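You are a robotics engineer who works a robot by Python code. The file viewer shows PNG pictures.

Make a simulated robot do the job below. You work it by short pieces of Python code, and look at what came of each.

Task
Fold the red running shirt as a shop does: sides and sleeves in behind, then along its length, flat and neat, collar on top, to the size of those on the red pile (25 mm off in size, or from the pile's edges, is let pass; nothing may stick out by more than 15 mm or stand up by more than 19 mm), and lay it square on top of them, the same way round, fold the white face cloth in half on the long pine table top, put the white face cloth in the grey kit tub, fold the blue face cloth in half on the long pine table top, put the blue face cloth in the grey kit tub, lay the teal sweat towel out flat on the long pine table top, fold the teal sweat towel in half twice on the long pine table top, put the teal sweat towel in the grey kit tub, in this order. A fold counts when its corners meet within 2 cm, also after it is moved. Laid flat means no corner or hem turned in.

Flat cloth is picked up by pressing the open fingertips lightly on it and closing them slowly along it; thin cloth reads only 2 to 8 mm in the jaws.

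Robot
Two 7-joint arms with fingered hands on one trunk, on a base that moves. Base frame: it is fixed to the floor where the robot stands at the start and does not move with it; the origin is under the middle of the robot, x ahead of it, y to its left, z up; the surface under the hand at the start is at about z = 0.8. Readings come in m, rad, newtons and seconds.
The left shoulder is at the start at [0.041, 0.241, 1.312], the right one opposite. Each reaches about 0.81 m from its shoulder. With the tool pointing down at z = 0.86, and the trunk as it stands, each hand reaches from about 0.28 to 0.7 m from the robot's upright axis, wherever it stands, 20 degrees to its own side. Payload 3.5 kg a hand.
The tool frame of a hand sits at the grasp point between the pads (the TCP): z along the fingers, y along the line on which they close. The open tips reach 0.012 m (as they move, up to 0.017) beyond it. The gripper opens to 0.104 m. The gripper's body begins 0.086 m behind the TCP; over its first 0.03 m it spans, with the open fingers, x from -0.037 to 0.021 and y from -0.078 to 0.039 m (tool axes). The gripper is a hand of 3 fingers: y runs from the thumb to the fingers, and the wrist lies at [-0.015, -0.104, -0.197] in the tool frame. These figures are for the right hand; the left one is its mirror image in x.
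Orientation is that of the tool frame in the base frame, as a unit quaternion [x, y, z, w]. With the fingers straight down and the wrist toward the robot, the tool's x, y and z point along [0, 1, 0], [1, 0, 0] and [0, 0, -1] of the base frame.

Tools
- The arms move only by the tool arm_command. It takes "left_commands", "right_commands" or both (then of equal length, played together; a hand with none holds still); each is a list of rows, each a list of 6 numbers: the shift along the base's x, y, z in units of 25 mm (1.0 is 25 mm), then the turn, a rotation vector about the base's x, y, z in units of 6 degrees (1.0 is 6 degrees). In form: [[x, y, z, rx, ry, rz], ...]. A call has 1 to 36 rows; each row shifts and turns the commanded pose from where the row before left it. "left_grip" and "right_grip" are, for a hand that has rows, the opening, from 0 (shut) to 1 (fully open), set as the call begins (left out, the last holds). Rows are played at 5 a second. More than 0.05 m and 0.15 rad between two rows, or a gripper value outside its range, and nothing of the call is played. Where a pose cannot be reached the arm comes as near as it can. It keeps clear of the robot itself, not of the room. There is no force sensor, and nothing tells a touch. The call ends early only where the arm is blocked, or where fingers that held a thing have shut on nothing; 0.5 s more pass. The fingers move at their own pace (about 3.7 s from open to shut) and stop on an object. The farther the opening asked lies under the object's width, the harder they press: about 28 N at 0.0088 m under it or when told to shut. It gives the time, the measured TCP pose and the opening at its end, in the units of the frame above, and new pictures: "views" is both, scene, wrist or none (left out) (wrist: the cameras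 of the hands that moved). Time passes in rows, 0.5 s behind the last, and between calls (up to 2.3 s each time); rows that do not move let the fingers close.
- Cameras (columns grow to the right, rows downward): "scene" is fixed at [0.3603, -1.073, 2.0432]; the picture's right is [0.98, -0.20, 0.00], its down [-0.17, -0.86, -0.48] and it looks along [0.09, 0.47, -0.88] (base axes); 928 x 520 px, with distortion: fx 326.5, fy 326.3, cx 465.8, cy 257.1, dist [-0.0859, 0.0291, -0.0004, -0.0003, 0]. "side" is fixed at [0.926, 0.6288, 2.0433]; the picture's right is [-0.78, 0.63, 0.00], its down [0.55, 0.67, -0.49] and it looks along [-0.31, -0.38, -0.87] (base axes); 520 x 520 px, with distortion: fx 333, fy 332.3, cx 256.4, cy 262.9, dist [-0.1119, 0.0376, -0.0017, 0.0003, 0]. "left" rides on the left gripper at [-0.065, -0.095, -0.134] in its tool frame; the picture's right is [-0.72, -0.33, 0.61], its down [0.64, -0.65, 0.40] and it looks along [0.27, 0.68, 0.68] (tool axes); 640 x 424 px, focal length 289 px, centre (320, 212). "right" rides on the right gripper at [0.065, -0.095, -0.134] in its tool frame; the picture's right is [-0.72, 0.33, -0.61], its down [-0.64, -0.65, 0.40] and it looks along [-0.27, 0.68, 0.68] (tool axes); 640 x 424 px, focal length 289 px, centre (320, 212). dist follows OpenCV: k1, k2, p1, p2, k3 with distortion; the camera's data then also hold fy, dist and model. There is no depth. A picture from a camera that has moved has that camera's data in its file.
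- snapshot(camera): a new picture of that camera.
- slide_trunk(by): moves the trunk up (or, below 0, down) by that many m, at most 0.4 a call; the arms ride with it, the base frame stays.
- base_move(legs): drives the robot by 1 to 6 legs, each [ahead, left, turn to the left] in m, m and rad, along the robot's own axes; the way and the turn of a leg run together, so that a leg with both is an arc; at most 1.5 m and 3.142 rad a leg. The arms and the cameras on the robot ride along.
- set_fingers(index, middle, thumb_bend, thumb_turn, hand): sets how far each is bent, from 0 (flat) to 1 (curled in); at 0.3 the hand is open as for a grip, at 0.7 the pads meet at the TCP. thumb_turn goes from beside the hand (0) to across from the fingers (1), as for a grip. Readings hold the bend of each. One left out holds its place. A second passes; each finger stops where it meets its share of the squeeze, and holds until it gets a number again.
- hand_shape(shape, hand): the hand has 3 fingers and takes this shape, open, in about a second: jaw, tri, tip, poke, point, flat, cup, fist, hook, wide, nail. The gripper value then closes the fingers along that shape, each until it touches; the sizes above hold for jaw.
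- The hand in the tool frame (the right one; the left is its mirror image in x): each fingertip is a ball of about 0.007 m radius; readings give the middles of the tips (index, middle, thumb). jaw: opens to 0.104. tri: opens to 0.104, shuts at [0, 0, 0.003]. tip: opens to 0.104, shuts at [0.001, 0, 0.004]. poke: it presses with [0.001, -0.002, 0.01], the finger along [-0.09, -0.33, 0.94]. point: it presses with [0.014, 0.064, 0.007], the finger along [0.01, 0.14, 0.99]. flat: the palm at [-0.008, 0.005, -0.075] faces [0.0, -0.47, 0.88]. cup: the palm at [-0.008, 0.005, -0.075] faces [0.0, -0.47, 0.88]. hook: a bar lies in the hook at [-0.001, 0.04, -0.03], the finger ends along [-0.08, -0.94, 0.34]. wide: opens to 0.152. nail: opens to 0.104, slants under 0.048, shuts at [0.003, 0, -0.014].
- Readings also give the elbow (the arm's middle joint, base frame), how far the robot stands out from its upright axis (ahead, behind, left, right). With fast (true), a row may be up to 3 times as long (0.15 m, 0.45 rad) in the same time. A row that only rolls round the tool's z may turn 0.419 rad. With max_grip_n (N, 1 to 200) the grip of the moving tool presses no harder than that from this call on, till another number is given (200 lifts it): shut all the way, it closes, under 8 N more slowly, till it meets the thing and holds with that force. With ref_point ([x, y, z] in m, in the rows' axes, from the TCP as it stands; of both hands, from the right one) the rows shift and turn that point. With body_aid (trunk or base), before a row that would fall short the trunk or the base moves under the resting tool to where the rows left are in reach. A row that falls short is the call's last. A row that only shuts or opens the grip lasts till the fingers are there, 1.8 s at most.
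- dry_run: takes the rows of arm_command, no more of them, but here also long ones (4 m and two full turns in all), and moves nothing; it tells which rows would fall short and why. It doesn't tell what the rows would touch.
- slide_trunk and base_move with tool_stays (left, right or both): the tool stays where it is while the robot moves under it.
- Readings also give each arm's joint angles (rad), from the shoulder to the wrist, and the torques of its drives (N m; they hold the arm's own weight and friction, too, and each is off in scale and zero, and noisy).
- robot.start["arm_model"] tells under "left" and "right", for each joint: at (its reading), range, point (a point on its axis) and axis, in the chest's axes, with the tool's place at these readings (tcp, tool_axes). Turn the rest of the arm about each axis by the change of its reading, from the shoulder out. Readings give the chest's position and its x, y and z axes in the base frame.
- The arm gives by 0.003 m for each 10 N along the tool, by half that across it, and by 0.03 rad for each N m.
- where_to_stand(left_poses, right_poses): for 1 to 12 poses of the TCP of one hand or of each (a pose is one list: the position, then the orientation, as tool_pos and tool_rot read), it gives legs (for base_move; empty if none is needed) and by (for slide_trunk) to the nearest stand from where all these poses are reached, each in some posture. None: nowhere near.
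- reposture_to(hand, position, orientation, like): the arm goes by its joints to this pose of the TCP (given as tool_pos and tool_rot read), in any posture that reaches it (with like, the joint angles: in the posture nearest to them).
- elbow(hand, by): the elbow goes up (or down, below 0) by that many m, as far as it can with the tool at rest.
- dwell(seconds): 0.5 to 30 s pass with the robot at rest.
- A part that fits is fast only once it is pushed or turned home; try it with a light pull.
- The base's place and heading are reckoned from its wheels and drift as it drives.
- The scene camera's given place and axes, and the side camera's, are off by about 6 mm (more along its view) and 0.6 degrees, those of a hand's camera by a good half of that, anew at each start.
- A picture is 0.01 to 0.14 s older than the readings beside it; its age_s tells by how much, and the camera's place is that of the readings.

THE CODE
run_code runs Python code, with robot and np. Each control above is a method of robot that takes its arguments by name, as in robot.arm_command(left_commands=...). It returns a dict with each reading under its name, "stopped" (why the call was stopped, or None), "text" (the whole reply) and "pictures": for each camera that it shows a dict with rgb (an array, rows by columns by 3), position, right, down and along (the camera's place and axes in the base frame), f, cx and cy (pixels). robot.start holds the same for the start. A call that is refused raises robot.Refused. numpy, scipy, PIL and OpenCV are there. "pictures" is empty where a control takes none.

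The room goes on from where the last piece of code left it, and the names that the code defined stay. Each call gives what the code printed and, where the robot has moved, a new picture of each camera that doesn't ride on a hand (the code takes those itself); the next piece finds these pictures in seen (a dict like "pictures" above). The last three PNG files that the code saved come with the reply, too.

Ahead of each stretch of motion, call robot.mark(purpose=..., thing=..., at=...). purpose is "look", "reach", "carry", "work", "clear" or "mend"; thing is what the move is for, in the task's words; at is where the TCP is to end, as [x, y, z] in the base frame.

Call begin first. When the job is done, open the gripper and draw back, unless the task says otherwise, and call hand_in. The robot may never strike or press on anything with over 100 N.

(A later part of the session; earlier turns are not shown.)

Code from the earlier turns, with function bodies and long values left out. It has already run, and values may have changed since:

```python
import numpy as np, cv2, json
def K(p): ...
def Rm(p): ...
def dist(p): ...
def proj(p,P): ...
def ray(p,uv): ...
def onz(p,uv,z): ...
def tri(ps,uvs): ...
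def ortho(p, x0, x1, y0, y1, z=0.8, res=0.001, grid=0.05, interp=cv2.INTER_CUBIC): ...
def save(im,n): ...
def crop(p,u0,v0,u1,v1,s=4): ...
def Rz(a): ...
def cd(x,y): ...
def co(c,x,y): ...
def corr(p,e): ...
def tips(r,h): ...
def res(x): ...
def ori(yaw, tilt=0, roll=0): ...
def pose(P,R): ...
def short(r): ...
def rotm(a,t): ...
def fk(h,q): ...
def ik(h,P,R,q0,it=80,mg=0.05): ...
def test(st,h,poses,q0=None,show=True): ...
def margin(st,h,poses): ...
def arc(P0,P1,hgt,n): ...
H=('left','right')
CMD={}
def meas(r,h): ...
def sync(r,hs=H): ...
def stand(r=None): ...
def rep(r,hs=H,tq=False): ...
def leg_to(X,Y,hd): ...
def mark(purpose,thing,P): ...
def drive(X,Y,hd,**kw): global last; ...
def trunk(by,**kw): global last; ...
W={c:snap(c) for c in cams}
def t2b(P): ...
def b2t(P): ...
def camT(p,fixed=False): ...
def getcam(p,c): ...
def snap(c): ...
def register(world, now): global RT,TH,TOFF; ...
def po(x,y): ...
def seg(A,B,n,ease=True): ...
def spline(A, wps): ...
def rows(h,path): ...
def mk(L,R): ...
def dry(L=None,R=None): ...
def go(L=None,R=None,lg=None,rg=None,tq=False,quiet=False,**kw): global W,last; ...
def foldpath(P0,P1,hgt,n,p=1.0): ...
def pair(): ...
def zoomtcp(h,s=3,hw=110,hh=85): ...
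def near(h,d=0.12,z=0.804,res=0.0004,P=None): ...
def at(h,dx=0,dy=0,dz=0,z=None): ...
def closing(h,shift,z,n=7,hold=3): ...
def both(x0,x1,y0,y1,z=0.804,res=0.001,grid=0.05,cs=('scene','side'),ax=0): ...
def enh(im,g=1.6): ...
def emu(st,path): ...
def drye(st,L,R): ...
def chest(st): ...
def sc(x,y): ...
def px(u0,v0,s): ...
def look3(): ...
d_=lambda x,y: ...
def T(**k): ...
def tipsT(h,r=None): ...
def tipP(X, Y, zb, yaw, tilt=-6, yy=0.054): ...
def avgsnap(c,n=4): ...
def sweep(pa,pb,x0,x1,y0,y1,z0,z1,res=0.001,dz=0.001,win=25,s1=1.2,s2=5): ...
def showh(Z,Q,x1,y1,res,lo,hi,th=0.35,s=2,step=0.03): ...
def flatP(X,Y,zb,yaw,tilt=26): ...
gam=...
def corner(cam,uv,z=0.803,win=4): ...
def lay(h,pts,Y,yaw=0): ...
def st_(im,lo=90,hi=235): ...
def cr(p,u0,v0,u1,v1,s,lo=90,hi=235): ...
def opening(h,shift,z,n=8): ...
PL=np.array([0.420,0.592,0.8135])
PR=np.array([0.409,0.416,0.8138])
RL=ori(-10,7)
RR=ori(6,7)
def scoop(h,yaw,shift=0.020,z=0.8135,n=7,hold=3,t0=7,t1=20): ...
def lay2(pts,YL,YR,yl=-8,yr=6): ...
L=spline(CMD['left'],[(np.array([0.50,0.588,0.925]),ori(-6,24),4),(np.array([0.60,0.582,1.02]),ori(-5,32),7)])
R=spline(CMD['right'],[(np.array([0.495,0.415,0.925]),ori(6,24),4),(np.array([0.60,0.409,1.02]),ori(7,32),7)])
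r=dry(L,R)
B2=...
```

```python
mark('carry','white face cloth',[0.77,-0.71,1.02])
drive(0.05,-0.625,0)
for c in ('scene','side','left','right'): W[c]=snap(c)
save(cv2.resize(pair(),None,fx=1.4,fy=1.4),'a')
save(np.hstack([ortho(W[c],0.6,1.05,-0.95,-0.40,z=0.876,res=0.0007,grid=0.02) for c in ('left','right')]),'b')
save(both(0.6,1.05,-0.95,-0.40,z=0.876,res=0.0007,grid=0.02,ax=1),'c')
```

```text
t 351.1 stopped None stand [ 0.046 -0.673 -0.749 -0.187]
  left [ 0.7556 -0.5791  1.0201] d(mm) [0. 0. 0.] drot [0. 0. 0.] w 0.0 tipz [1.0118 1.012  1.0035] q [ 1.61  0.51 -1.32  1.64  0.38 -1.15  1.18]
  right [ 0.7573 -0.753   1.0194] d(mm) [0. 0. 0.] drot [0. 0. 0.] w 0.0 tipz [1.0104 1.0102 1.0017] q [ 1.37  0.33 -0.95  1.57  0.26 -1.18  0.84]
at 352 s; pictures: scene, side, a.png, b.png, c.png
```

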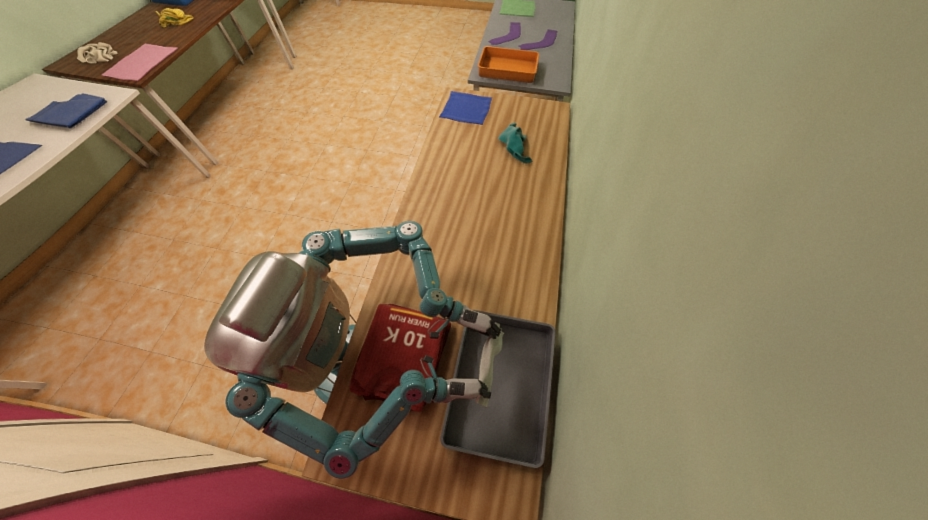

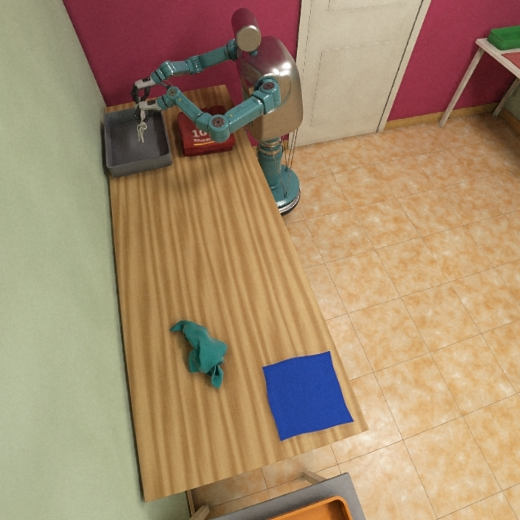

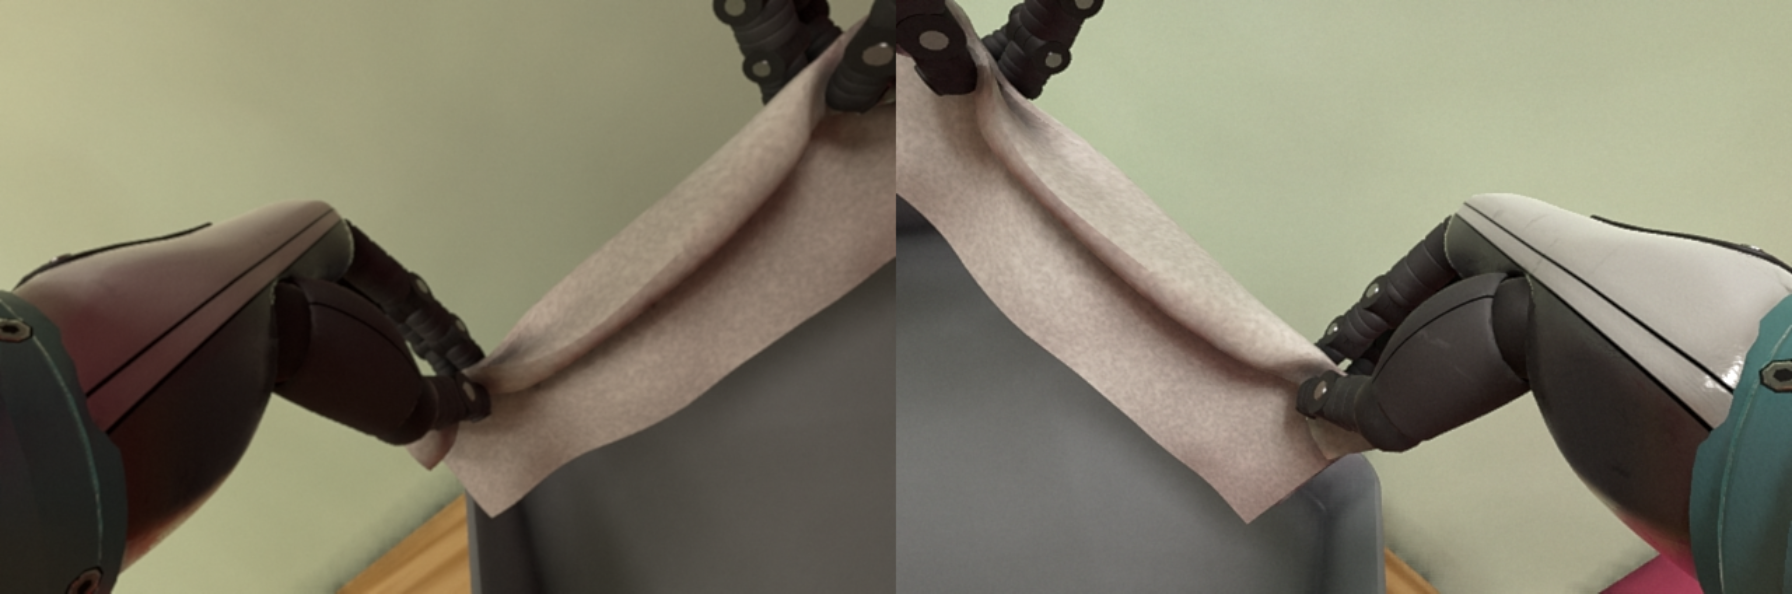

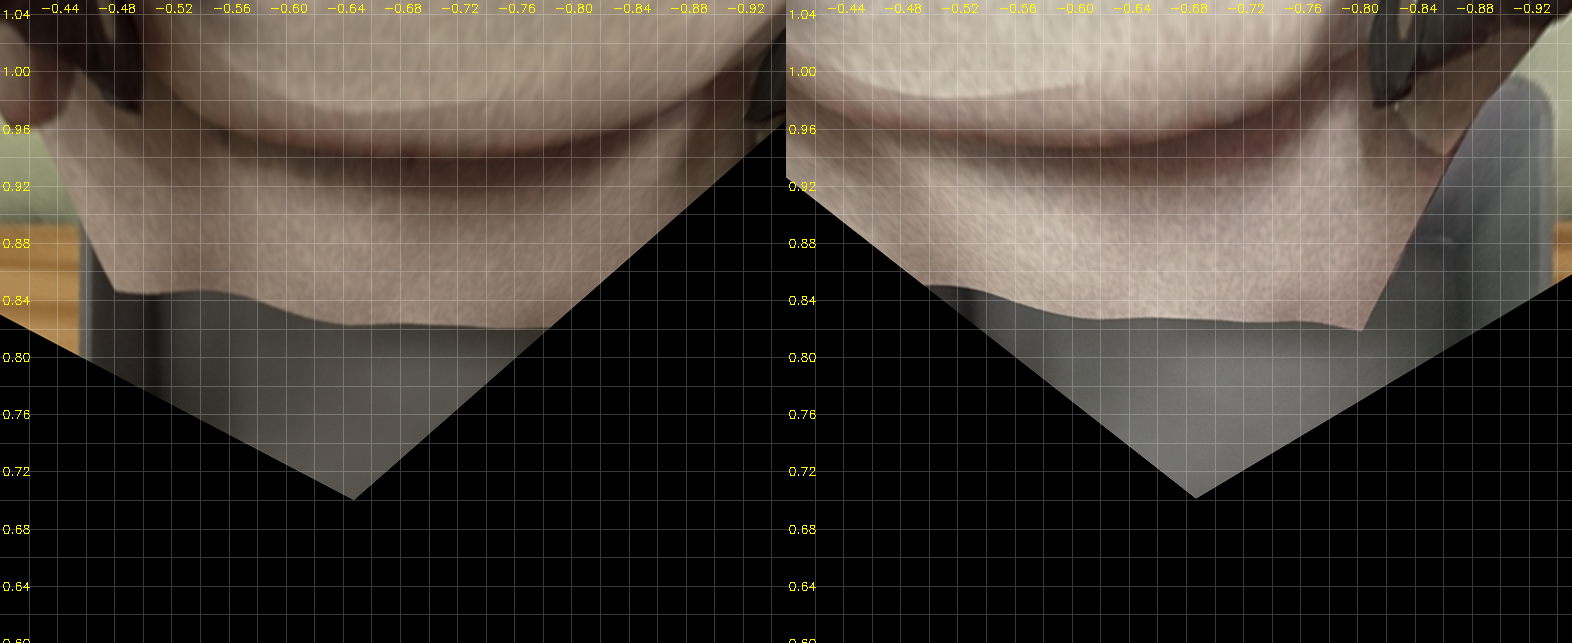

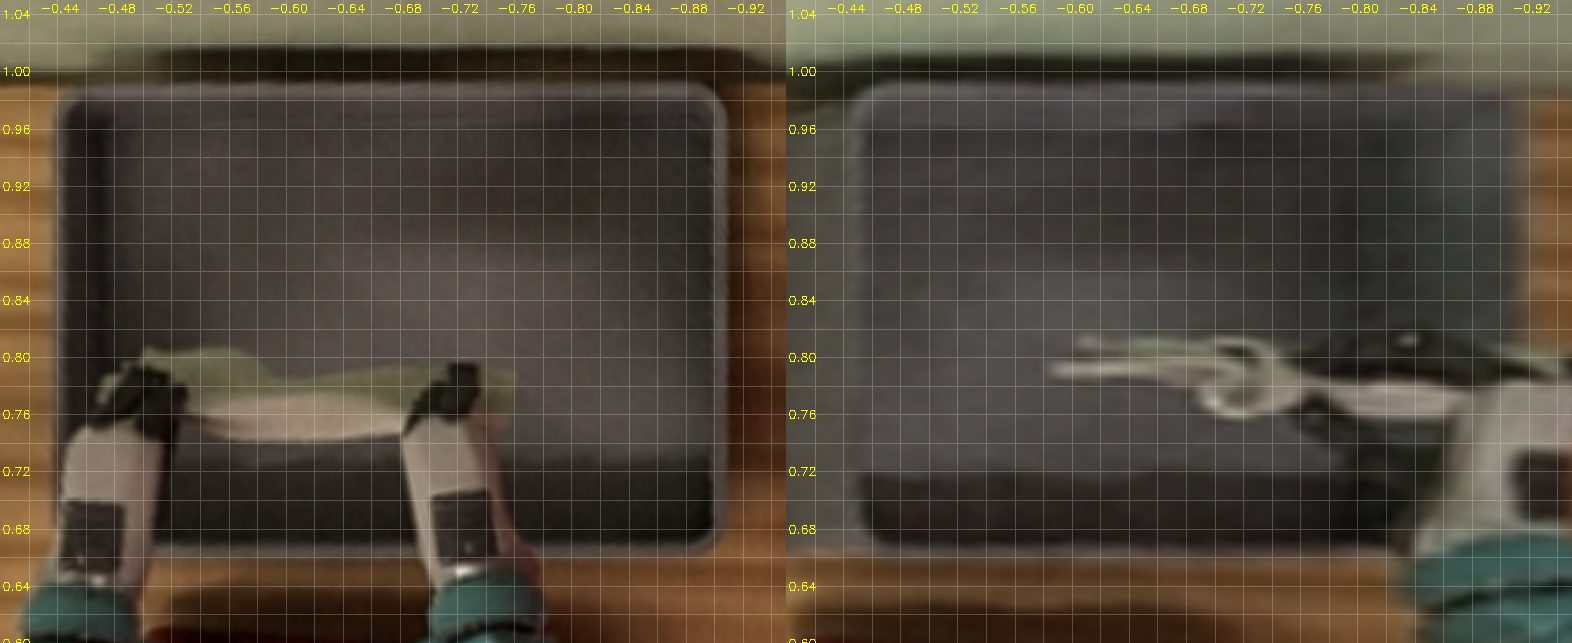

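```python
register([(0.90,-0.438),(0.90,-0.908)],[(0.903,-0.461),(0.903,-0.931)])
print(stand(),CMD['left'][0],CMD['right'][0])
YL,YR=CMD['left'][0][1],CMD['right'][0][1]
pts=[(0.872,0.935,42,7),(0.862,0.897,38,2),(0.822,0.858,27,4),(0.783,0.828,15,5)]
L,R=lay2(pts,YL,YR,-5,7)
print(margin(stand(),'left',L),margin(stand(),'right',R))
def clear(path,h):
    m=1;s=-1 if h=='left' else 1
    for P,R_ in path:
        for v,rad in [((0,-0.06,-0.08),0.0),((0,-0.078,-0.115),0.0),((0.065*s,-0.095,-0.134),0.022),((-0.015*s,-0.104,-0.197),0.05),((0,-0.03,-0.03),0.0)]:
            q=P+R_@np.array(v);d=np.hypot(q[0]-0.668,max(q[2]-0.879,0))-rad;m=min(m,d)
    return m
print('rim clearance',clear(L,'left'),clear(R,'right'))
r=dry(L,R)
if 'fall short' not in r['text']:
    mark('carry','white face cloth',R[-1][0])
    go(L,R,views='both',tq=True);W['side']=snap('side')
    save(cv2.resize(pair(),None,fx=1.4,fy=1.4),'a')
    B2={c:avgsnap(c,4) for c in ('side','scene')}
    save(np.hstack([cr(B2['side'],105,105,175,180,12,20,200),cr(B2['scene'],455,320,555,420,9,20,200)]),'b')
```

```text
reg 0.0 [ 0.003 -0.023  0.   ] res [[0.0, 0.0], [0.0, 0.0]]
(np.float64(0.04345414932905556), np.float64(-0.6502883541117807), np.float64(-0.7488481198816458), -0.18730000000000002) [ 0.75256623 -0.55610029  1.0201    ] [ 0.75434832 -0.73000324  1.0194    ]
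0.019970369567605784 0.010770127269774665
rim clearance 0.030143535347058478 0.03050051623304864
every row is in reach
left fingertips at the last pose, as now bent (base frame): [[0.525, -0.84, 0.826], [0.533, -0.831, 0.825], [0.513, -0.826, 0.822]]
right fingertips at the last pose, as now bent (base frame): [[0.464, -0.988, 0.824], [0.459, -1.006, 0.824], [0.445, -0.987, 0.821]]
t 356.0 stopped None stand [ 0.044 -0.65  -0.749 -0.187]
  left [ 0.7831 -0.5559  0.8278] d(mm) [ 0.1  0.2 -0.2] drot [-0.3 -0.2  0.2] w 0.0 tipz [0.8179 0.8179 0.813 ] q [ 1.44  0.31 -1.41  1.11  0.51 -0.85  1.04]
    tq [22.6, 0.31, 6.02, 0.83, -0.69, -0.15, -0.03] tips [[-0.0059, 0.0026, 0.0037], [0.0057, 0.0059, 0.0046], [0.0018, -0.0145, 0.0041]] bend [0.71, 0.7, 0.67, 1.0]
  right [ 0.7832 -0.7291  0.8281] d(mm) [0.2 0.9 0.1] drot [-0.  -0.2 -0.1] w 0.0 tipz [0.8179 0.8176 0.8143] q [ 1.26  0.16 -1.03  1.02  0.35 -0.9   0.74]
    tq [14.57, -0.06, 3.51, 2.59, -0.41, 0.07, -0.11] tips [[0.0064, 0.003, 0.0041], [-0.0115, 0.0013, 0.004], [0.0032, -0.015, 0.003]] bend [0.7, 0.71, 0.64, 1.0]
at 356 s; pictures: scene, side, a.png, b.png
```

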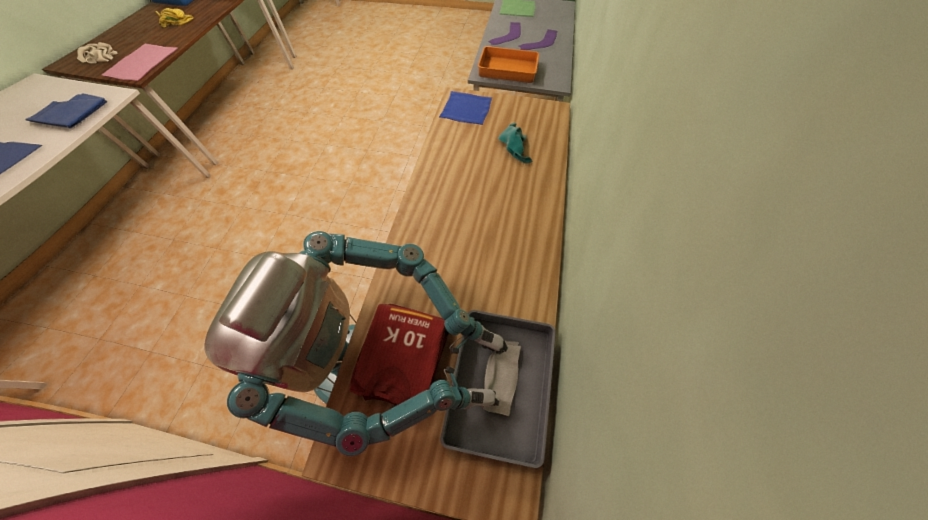

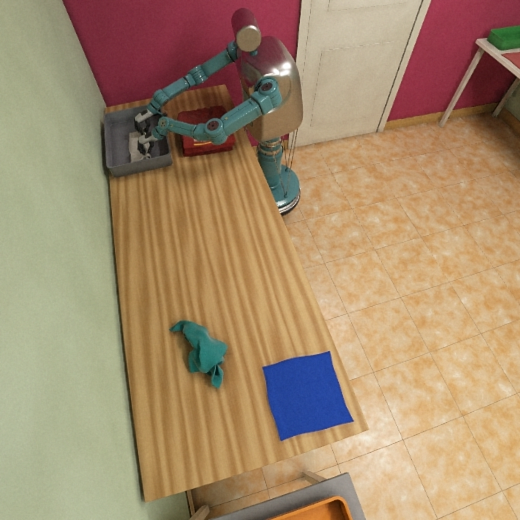

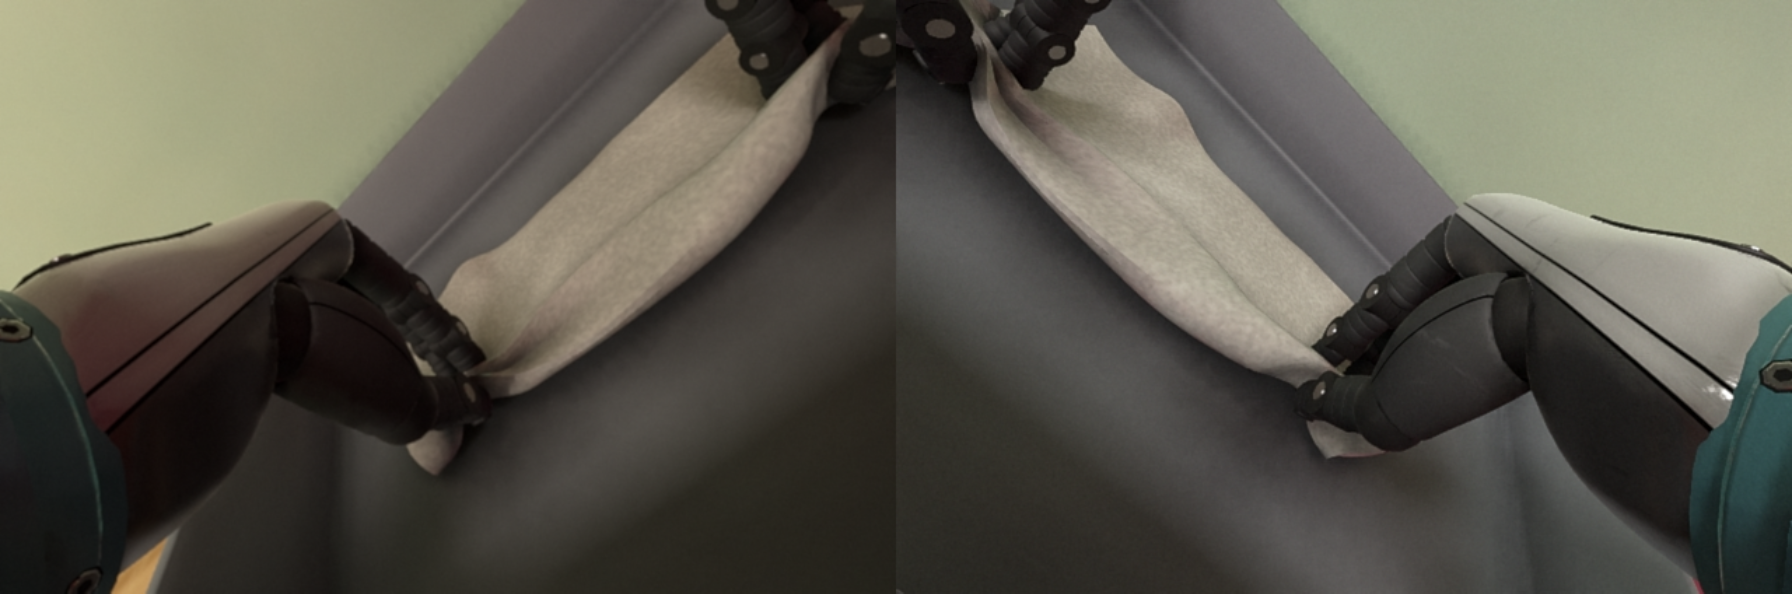

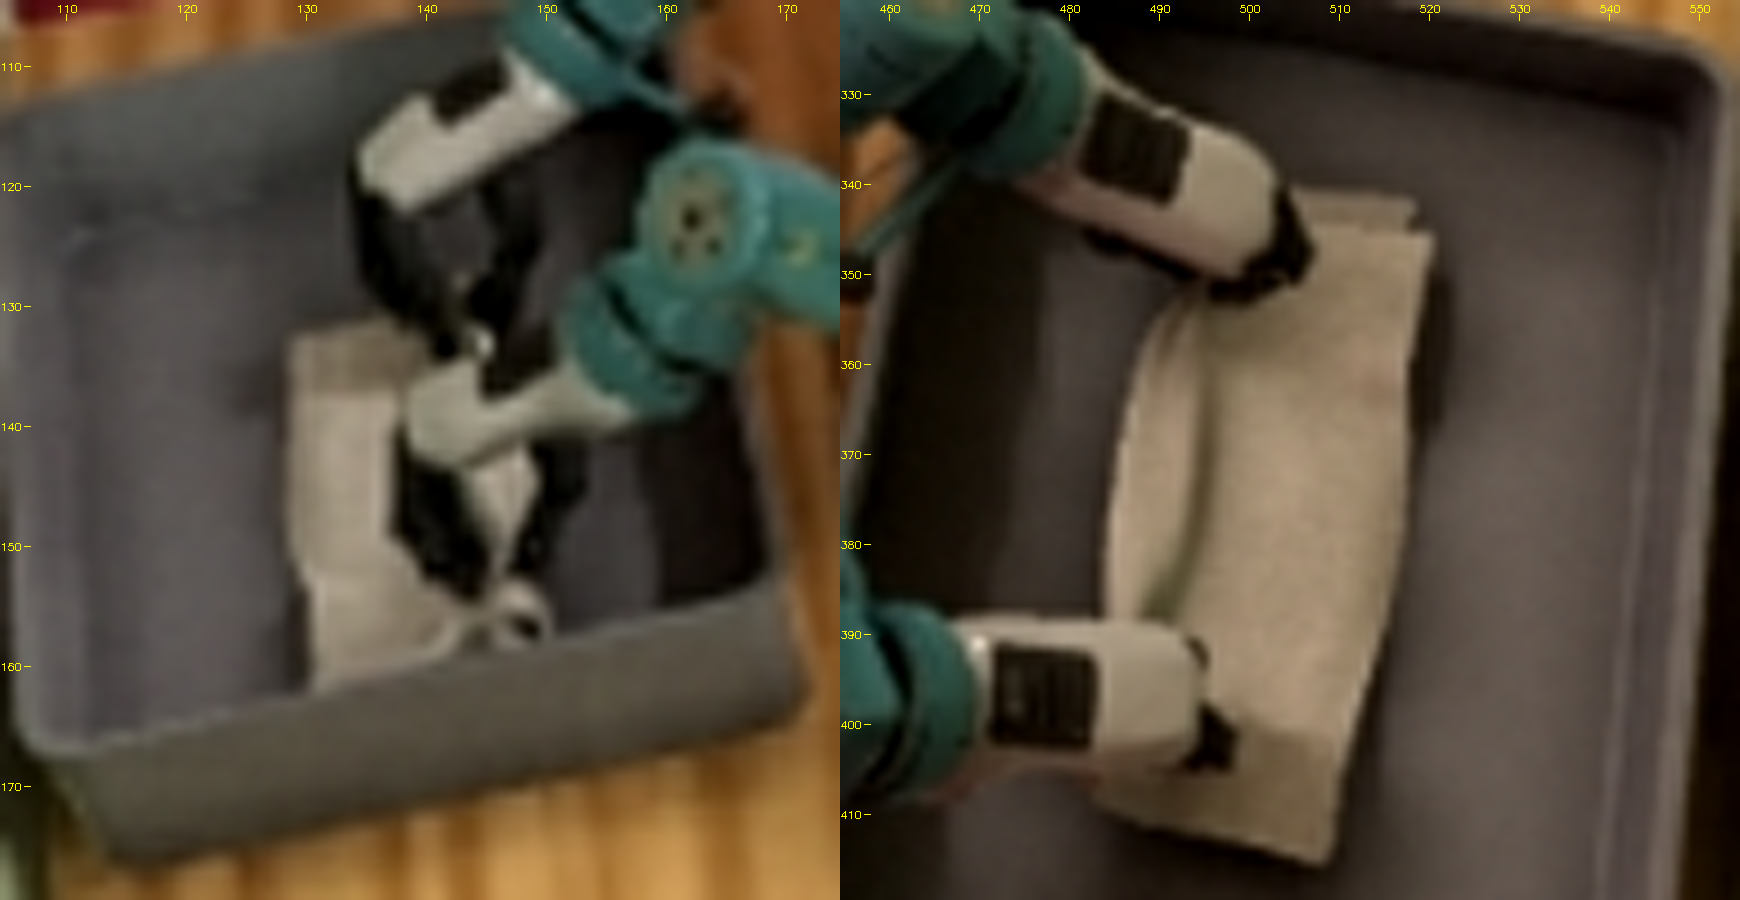

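```python
pts=[(0.782,0.829,15,2),(0.770,0.845,14,4),(0.775,0.895,12,4)]
L,R=lay2(pts,YL,YR,-5,7)
print('rim clearance',clear(L,'left'),clear(R,'right'))
r=dry(L,R)
if 'fall short' not in r['text']:
    mark('clear','white face cloth',R[-1][0])
    go(L,R,lg=0.3,rg=0.3,views='both');W['side']=snap('side')
    B2={c:avgsnap(c,4) for c in ('side','scene','left','right')}
    save(cv2.resize(gam(np.hstack([B2[c]['rgb'] for c in H]),0.7),None,fx=1.4,fy=1.4),'a')
    save(np.hstack([cr(B2['side'],105,105,175,180,12,20,200),cr(B2['scene'],455,320,555,420,9,20,200)]),'b')
    save(np.hstack([gam(ortho(B2[c],0.71,0.92,-0.80,-0.48,z=0.812,res=0.0004,grid=0.02),0.7) for c in H]),'c')
```

```text
rim clearance 0.034699029828875266 0.03494396006420629
every row is in reach
left fingertips at the last pose, as now bent (base frame): [[0.516, -0.836, 0.892], [0.524, -0.827, 0.893], [0.505, -0.822, 0.888]]
right fingertips at the last pose, as now bent (base frame): [[0.456, -0.984, 0.892], [0.45, -1.002, 0.892], [0.437, -0.983, 0.889]]
t 359.3 stopped None stand [ 0.044 -0.65  -0.749 -0.187]
  left [ 0.7753 -0.5563  0.8954] d(mm) [ 0.3 -0.2  0.4] drot [-0.1 -0.1  0.1] w 0.032 tipz [0.8899 0.8891 0.8809] q [ 1.56  0.35 -1.38  1.2   0.68 -1.01  0.94]
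  right [ 0.7746 -0.7297  0.8949] d(mm) [-0.4  0.3 -0.1] drot [-0.3 -0.3 -0.1] w 0.0328 tipz [0.8884 0.8884 0.8808] q [ 1.36  0.18 -0.98  1.12  0.46 -1.11  0.67]
at 359 s; pictures: scene, side, a.png, b.png, c.png
```

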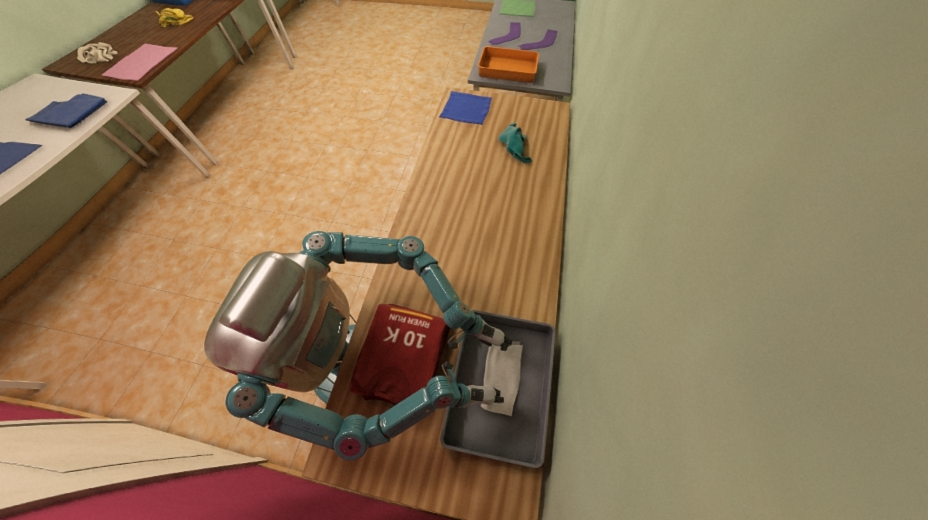

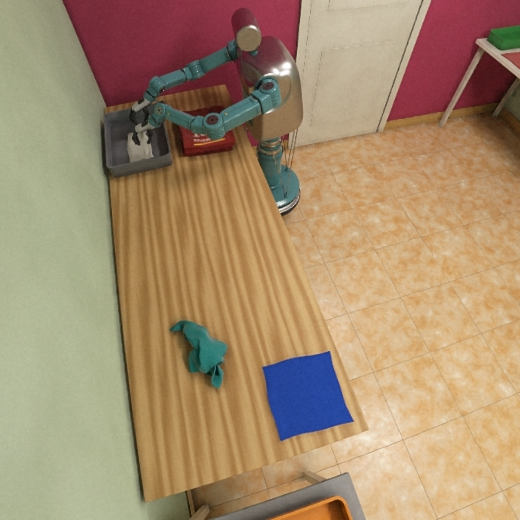

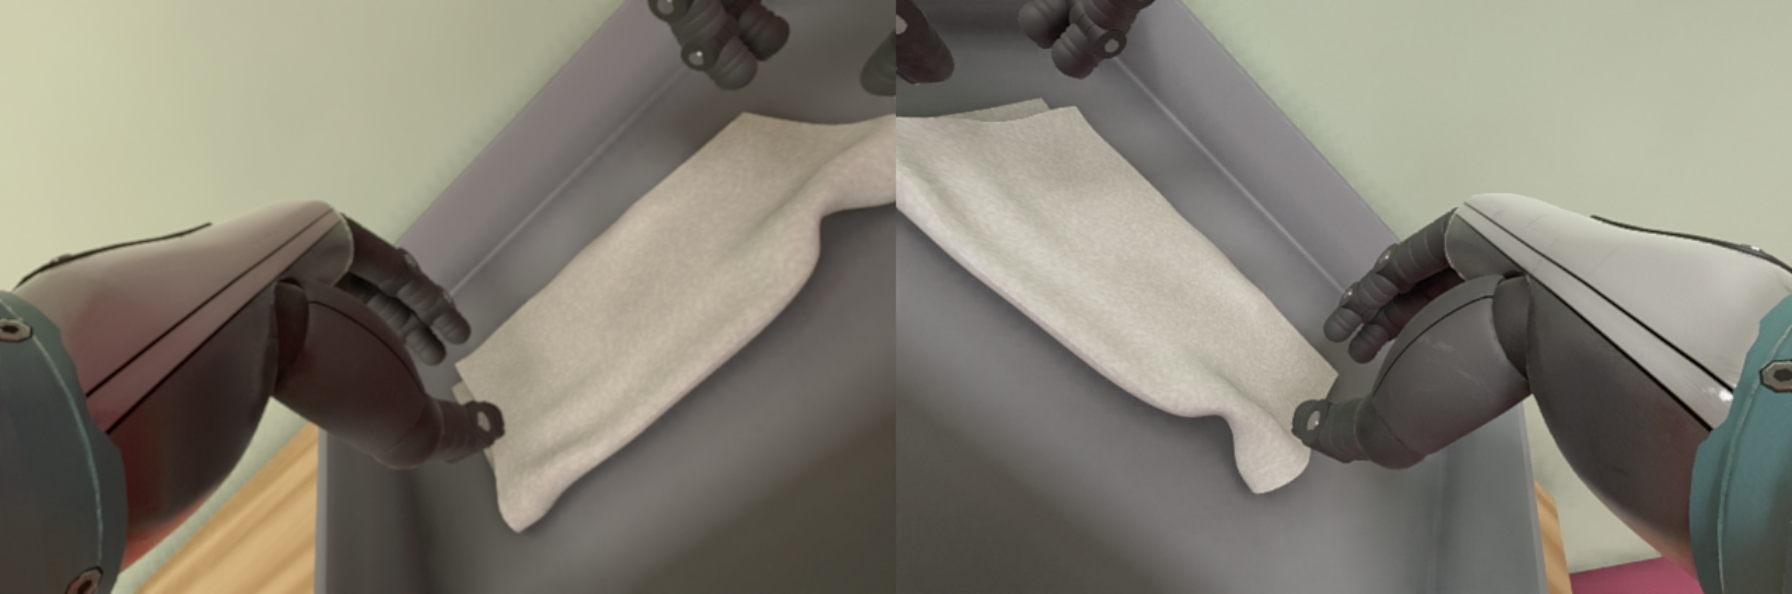

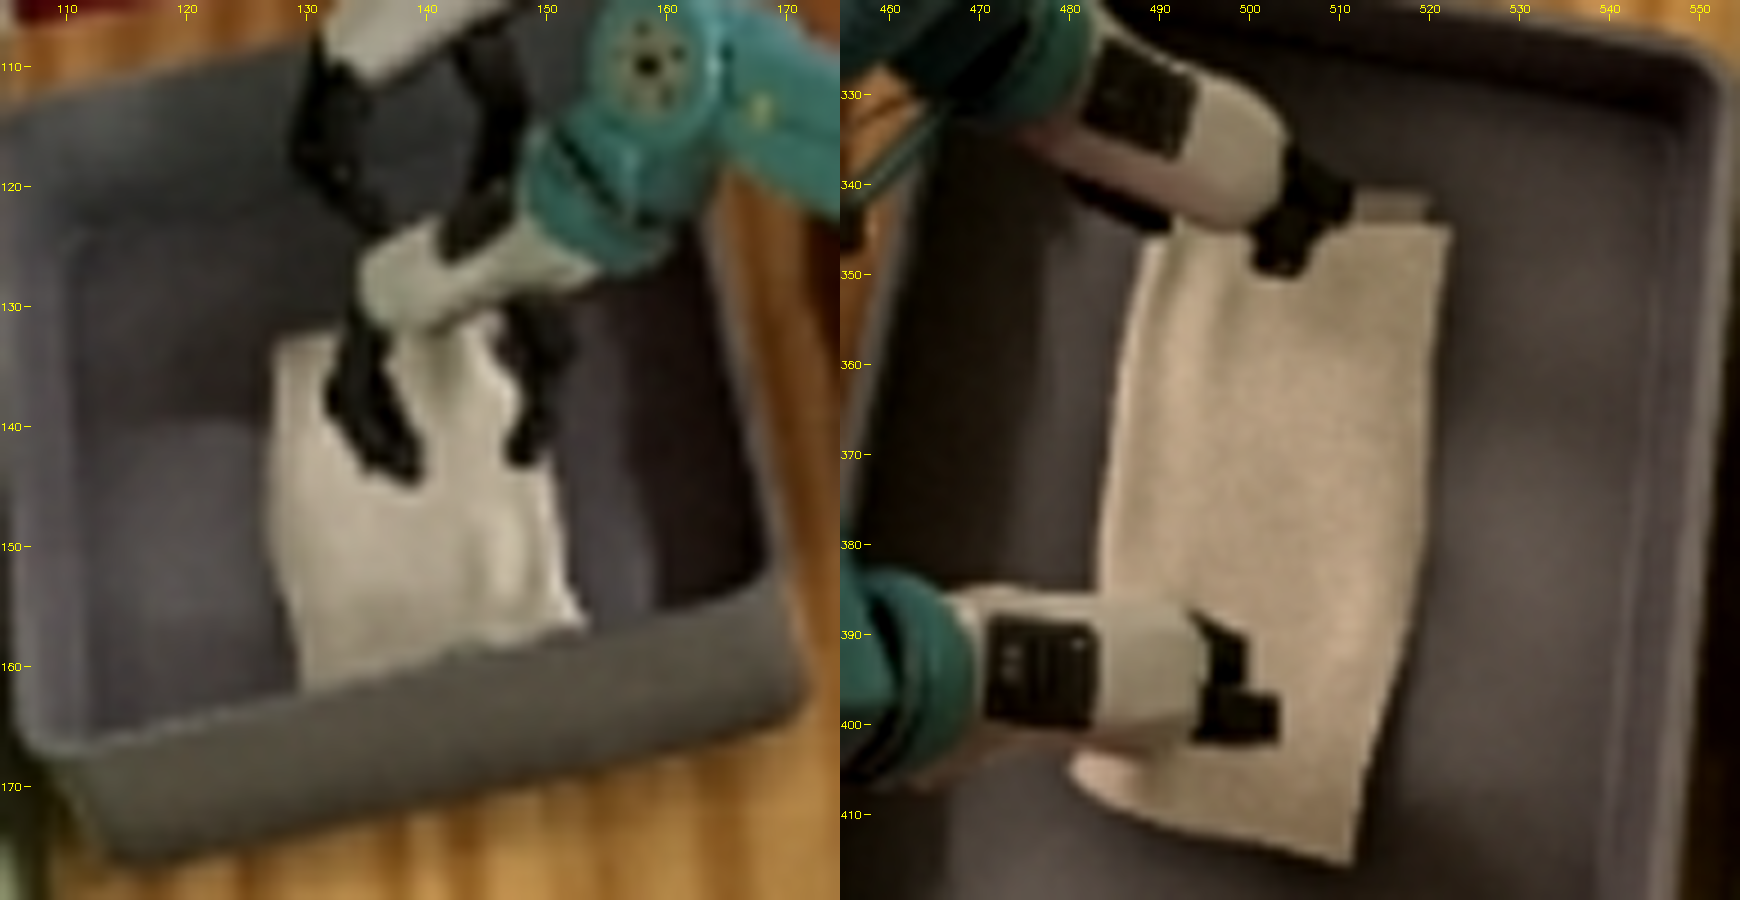

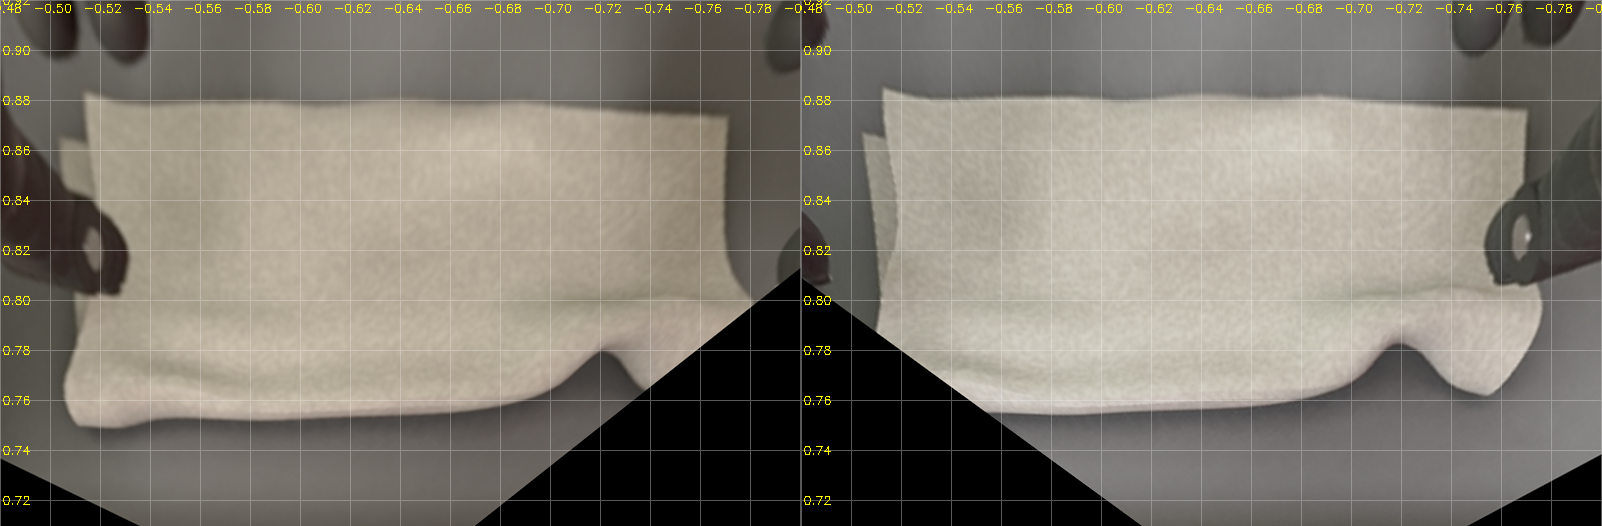

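```python
save(np.hstack([cr(B2['left'],310,245,360,305,13,30,190),cr(B2['right'],80,55,150,115,13,30,190)]),'a')
save(np.hstack([cr(B2['scene'],505,330,535,360,25,30,190),cr(B2['scene'],495,395,525,425,25,30,190)]),'b')
save(np.hstack([cr(B2['left'],505,60,575,120,13,30,190),cr(B2['right'],275,240,325,300,13,30,190)]),'c')
```

```text
at 359 s; pictures: a.png, b.png, c.png
```

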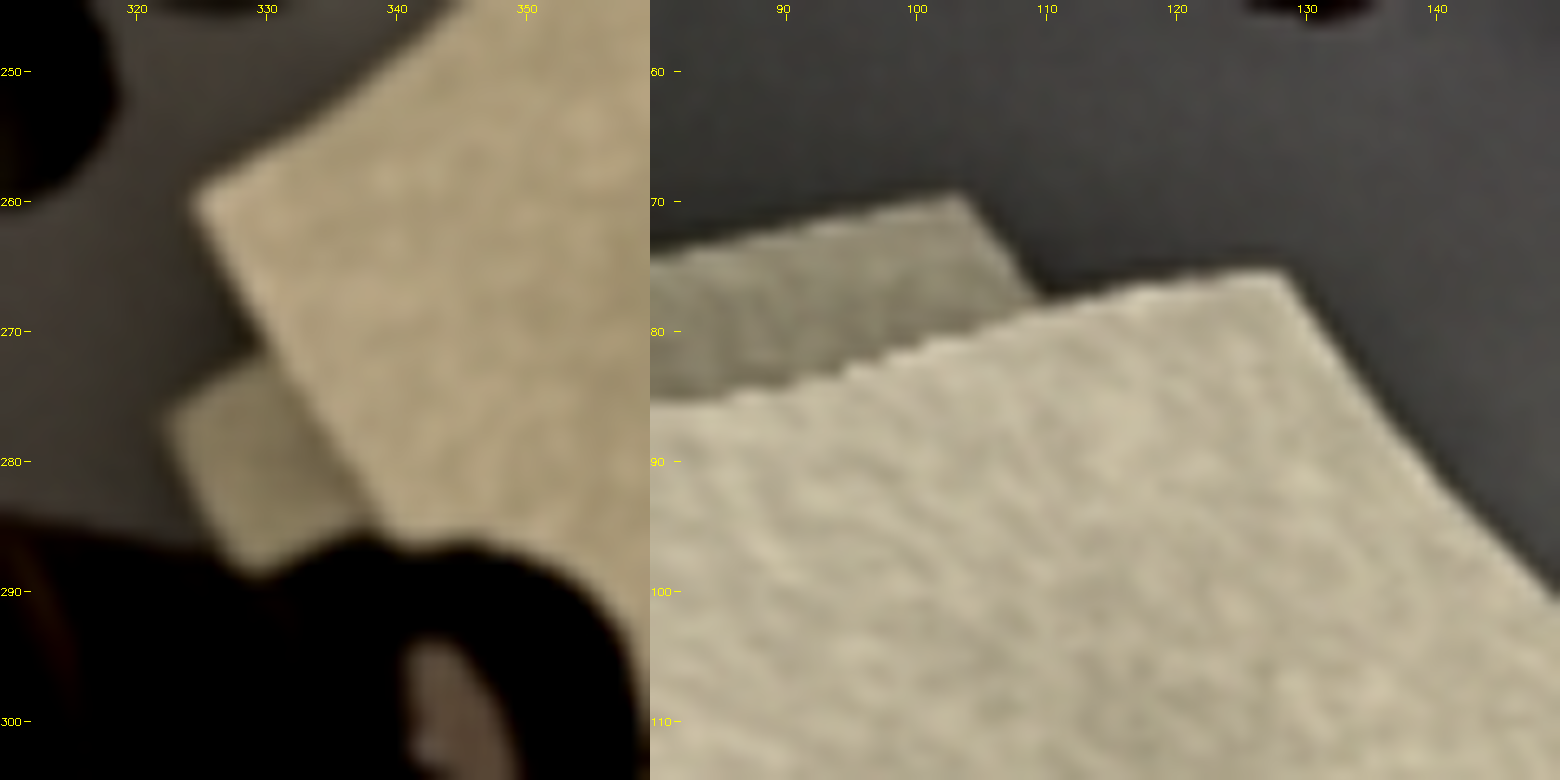

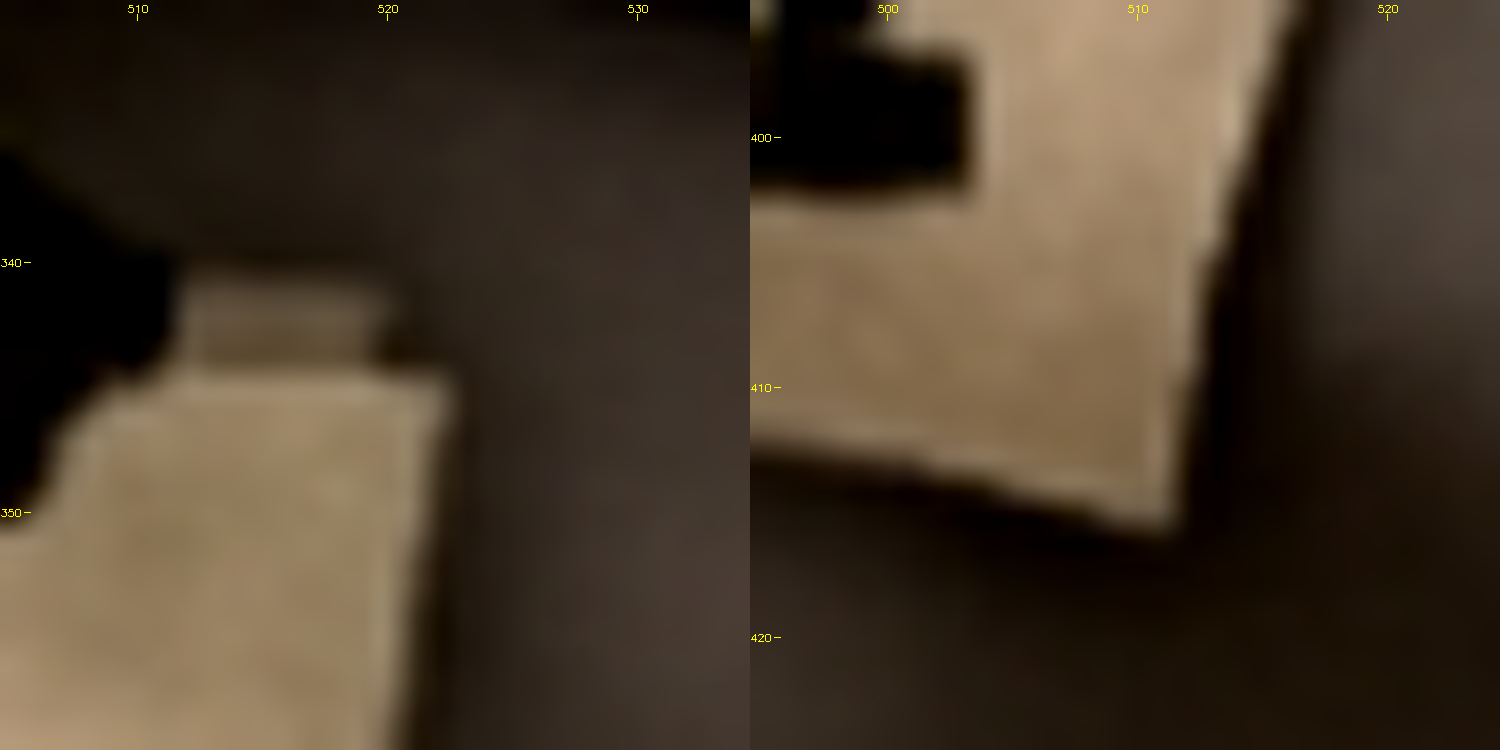

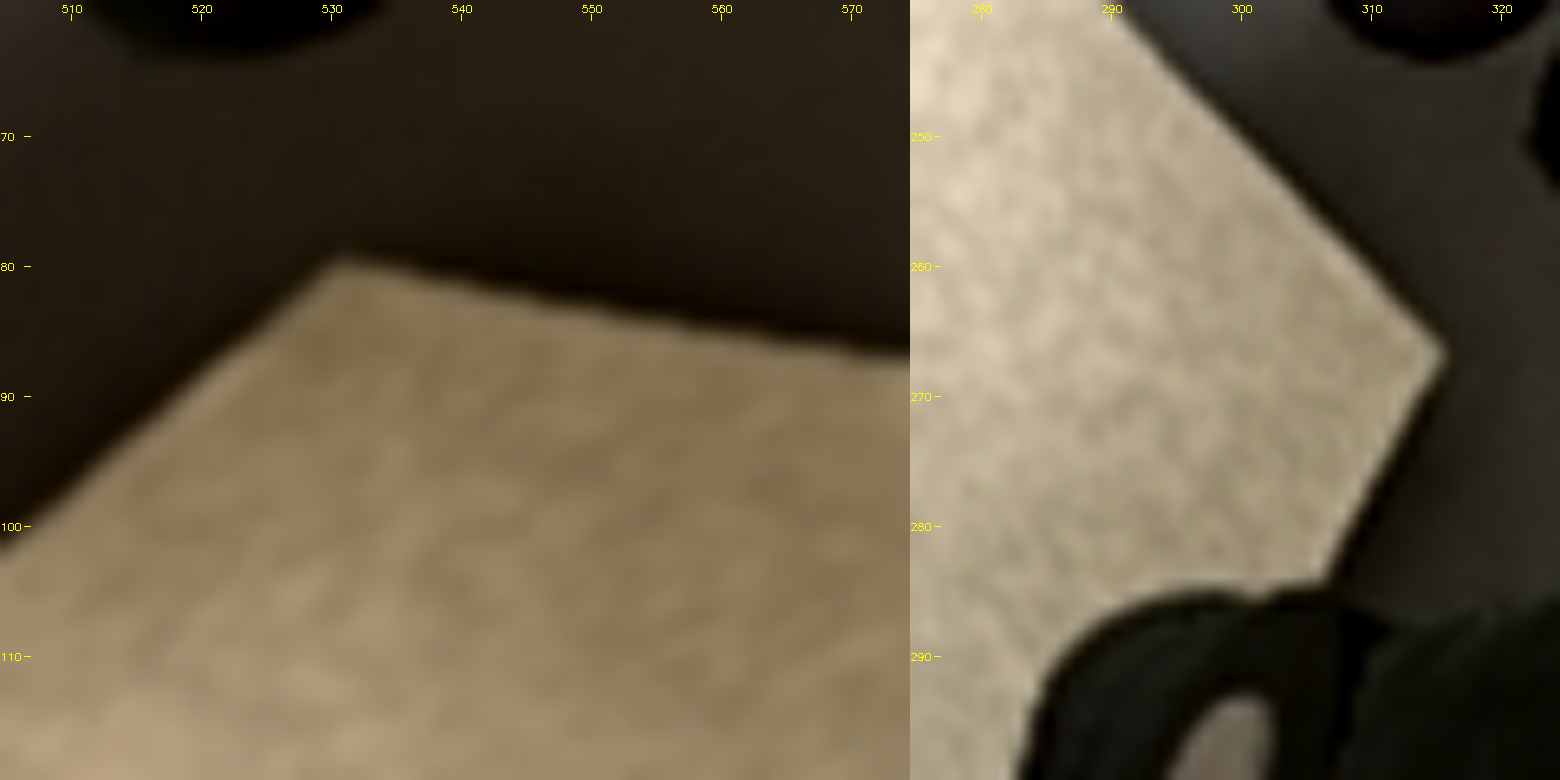

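```python
cs=[B2['left'],B2['right'],B2['scene']]
t_=[(324,259.5),(128.5,75.2),(522.6,344.4)];l_=[(321.7,276.5),(103.7,69),(520.4,340.7)]
for sel in ([0,1],[0,1,2],[1,2],[0,2]):
    a,ea=tri([cs[i] for i in sel],[t_[i] for i in sel]);b,eb=tri([cs[i] for i in sel],[l_[i] for i in sel])
    print(sel,np.round(a,4),np.round(b,4),np.round((a-b)*1000,1),round(np.linalg.norm(a-b)*1000,1),ea,eb)
print(tri([B2['left'],B2['right']],[(530.5,78.8),(316,266.6)]),tri(cs,[(530.5,78.8),(316,266.6),(511.5,416)]))
```

```text
[0, 1] [ 0.8836 -0.5137  0.8127] [ 0.8702 -0.5015  0.8087] [ 13.3 -12.2   4. ] 18.5 [0.0006, 0.0006] [0.0007, 0.0007]
[0, 1, 2] [ 0.8878 -0.5123  0.8094] [ 0.8782 -0.4976  0.802 ] [  9.6 -14.8   7.5] 19.1 [0.0008, 0.0015, 0.0017] [0.001, 0.0021, 0.002]
[1, 2] [ 0.8877 -0.5129  0.8105] [ 0.8781 -0.498   0.8033] [  9.5 -14.9   7.2] 19.1 [0.0015, 0.0015] [0.0019, 0.0019]
[0, 2] [ 0.8885 -0.5125  0.8078] [ 0.8793 -0.4978  0.7996] [  9.2 -14.7   8.1] 19.2 [0.001, 0.001] [0.0009, 0.0009]
(array([ 0.86934292, -0.76789526,  0.81697559]), [0.0007, 0.0007]) (array([ 0.88112211, -0.77265982,  0.80796971]), [0.0032, 0.0002, 0.003])
at 359 s; pictures: none, as the robot has not moved
```

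```python
def thumbP(X,Y,zb,yaw,tilt=15,a=0.0235):
    R_=ori(yaw,tilt);return (np.array([X,Y,zb+0.007])-R_@np.array([0,-a,0.003]),R_)
A=thumbP(0.779,-0.532,0.8142,-8,14);B=thumbP(0.763,-0.529,0.8138,-8,14)
C=thumbP(0.780,-0.722,0.8112,7,14)
print(A[0],B[0],C[0])
L=spline(CMD['left'],[(A[0]+[0,0,0.025],A[1],4),(A[0],A[1],3)])+seg(A,B,4)
R=spline(CMD['right'],[(C[0]+[0,0,0.03],C[1],3),(C[0],C[1],4)]);R+=[R[-1]]*4
print(margin(stand(),'left',L),margin(stand(),'right',R),clear(L,'left'),clear(R,'right'))
r=dry(L,R)
if 'fall short' not in r['text']:
    mark('mend','white face cloth',L[-1][0])
    go(L,R,views='both',tq=True)
    B2={c:avgsnap(c,4) for c in ('scene','left','right')}
    save(cv2.resize(gam(np.hstack([B2[c]['rgb'] for c in H]),0.7),None,fx=1.4,fy=1.4),'a')
    save(cr(B2['scene'],455,320,555,420,9,20,200),'b')
    save(np.hstack([gam(ortho(B2[c],0.71,0.92,-0.80,-0.48,z=0.811,res=0.0004,grid=0.02),0.7) for c in H]),'c')
```

```text
[ 0.80086134 -0.53507241  0.82979605] [ 0.78486134 -0.53207241  0.82939605] [ 0.80191163 -0.71930959  0.82679605]
0.03148027175185908 0.013968828627981544 0.035814207888104126 0.03288229277665595
every row is in reach
left fingertips at the last pose, as now bent (base frame): [[0.551, -0.827, 0.831], [0.559, -0.813, 0.831], [0.514, -0.8, 0.821]]
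right fingertips at the last pose, as now bent (base frame): [[0.503, -0.99, 0.829], [0.499, -1.006, 0.829], [0.457, -0.984, 0.818]]
t 362.6 stopped None stand [ 0.044 -0.65  -0.749 -0.188]
  left [ 0.7849 -0.5327  0.8301] d(mm) [ 0.  -0.6  0.7] drot [0.  0.2 0. ] w 0.032 tipz [0.8253 0.8245 0.8146] q [ 1.45  0.37 -1.41  1.1   0.63 -0.79  0.9 ]
    tq [21.02, -0.43, 6.21, 1.4, -0.56, 0.55, 0.21] tips [[-0.0063, 0.0229, 0.0034], [0.0112, 0.0225, 0.0041], [0.0008, -0.0239, 0.0029]] bend [0.58, 0.58, 0.57, 1.0]
  right [ 0.8019 -0.7177  0.8308] d(mm) [-0.   1.6  4. ] drot [-0.  -0.2  0.1] w 0.0307 tipz [0.8251 0.825  0.8154] q [ 1.32  0.05 -0.99  0.8   0.38 -0.83  0.65]
    tq [10.91, -0.99, 1.57, 2.07, 0.24, -0.3, -0.08] tips [[0.0052, 0.023, 0.0045], [-0.0108, 0.0231, 0.0046], [0.0001, -0.0227, 0.0029]] bend [0.58, 0.58, 0.59, 1.0]
at 363 s; pictures: scene, side, a.png, b.png, c.png
```

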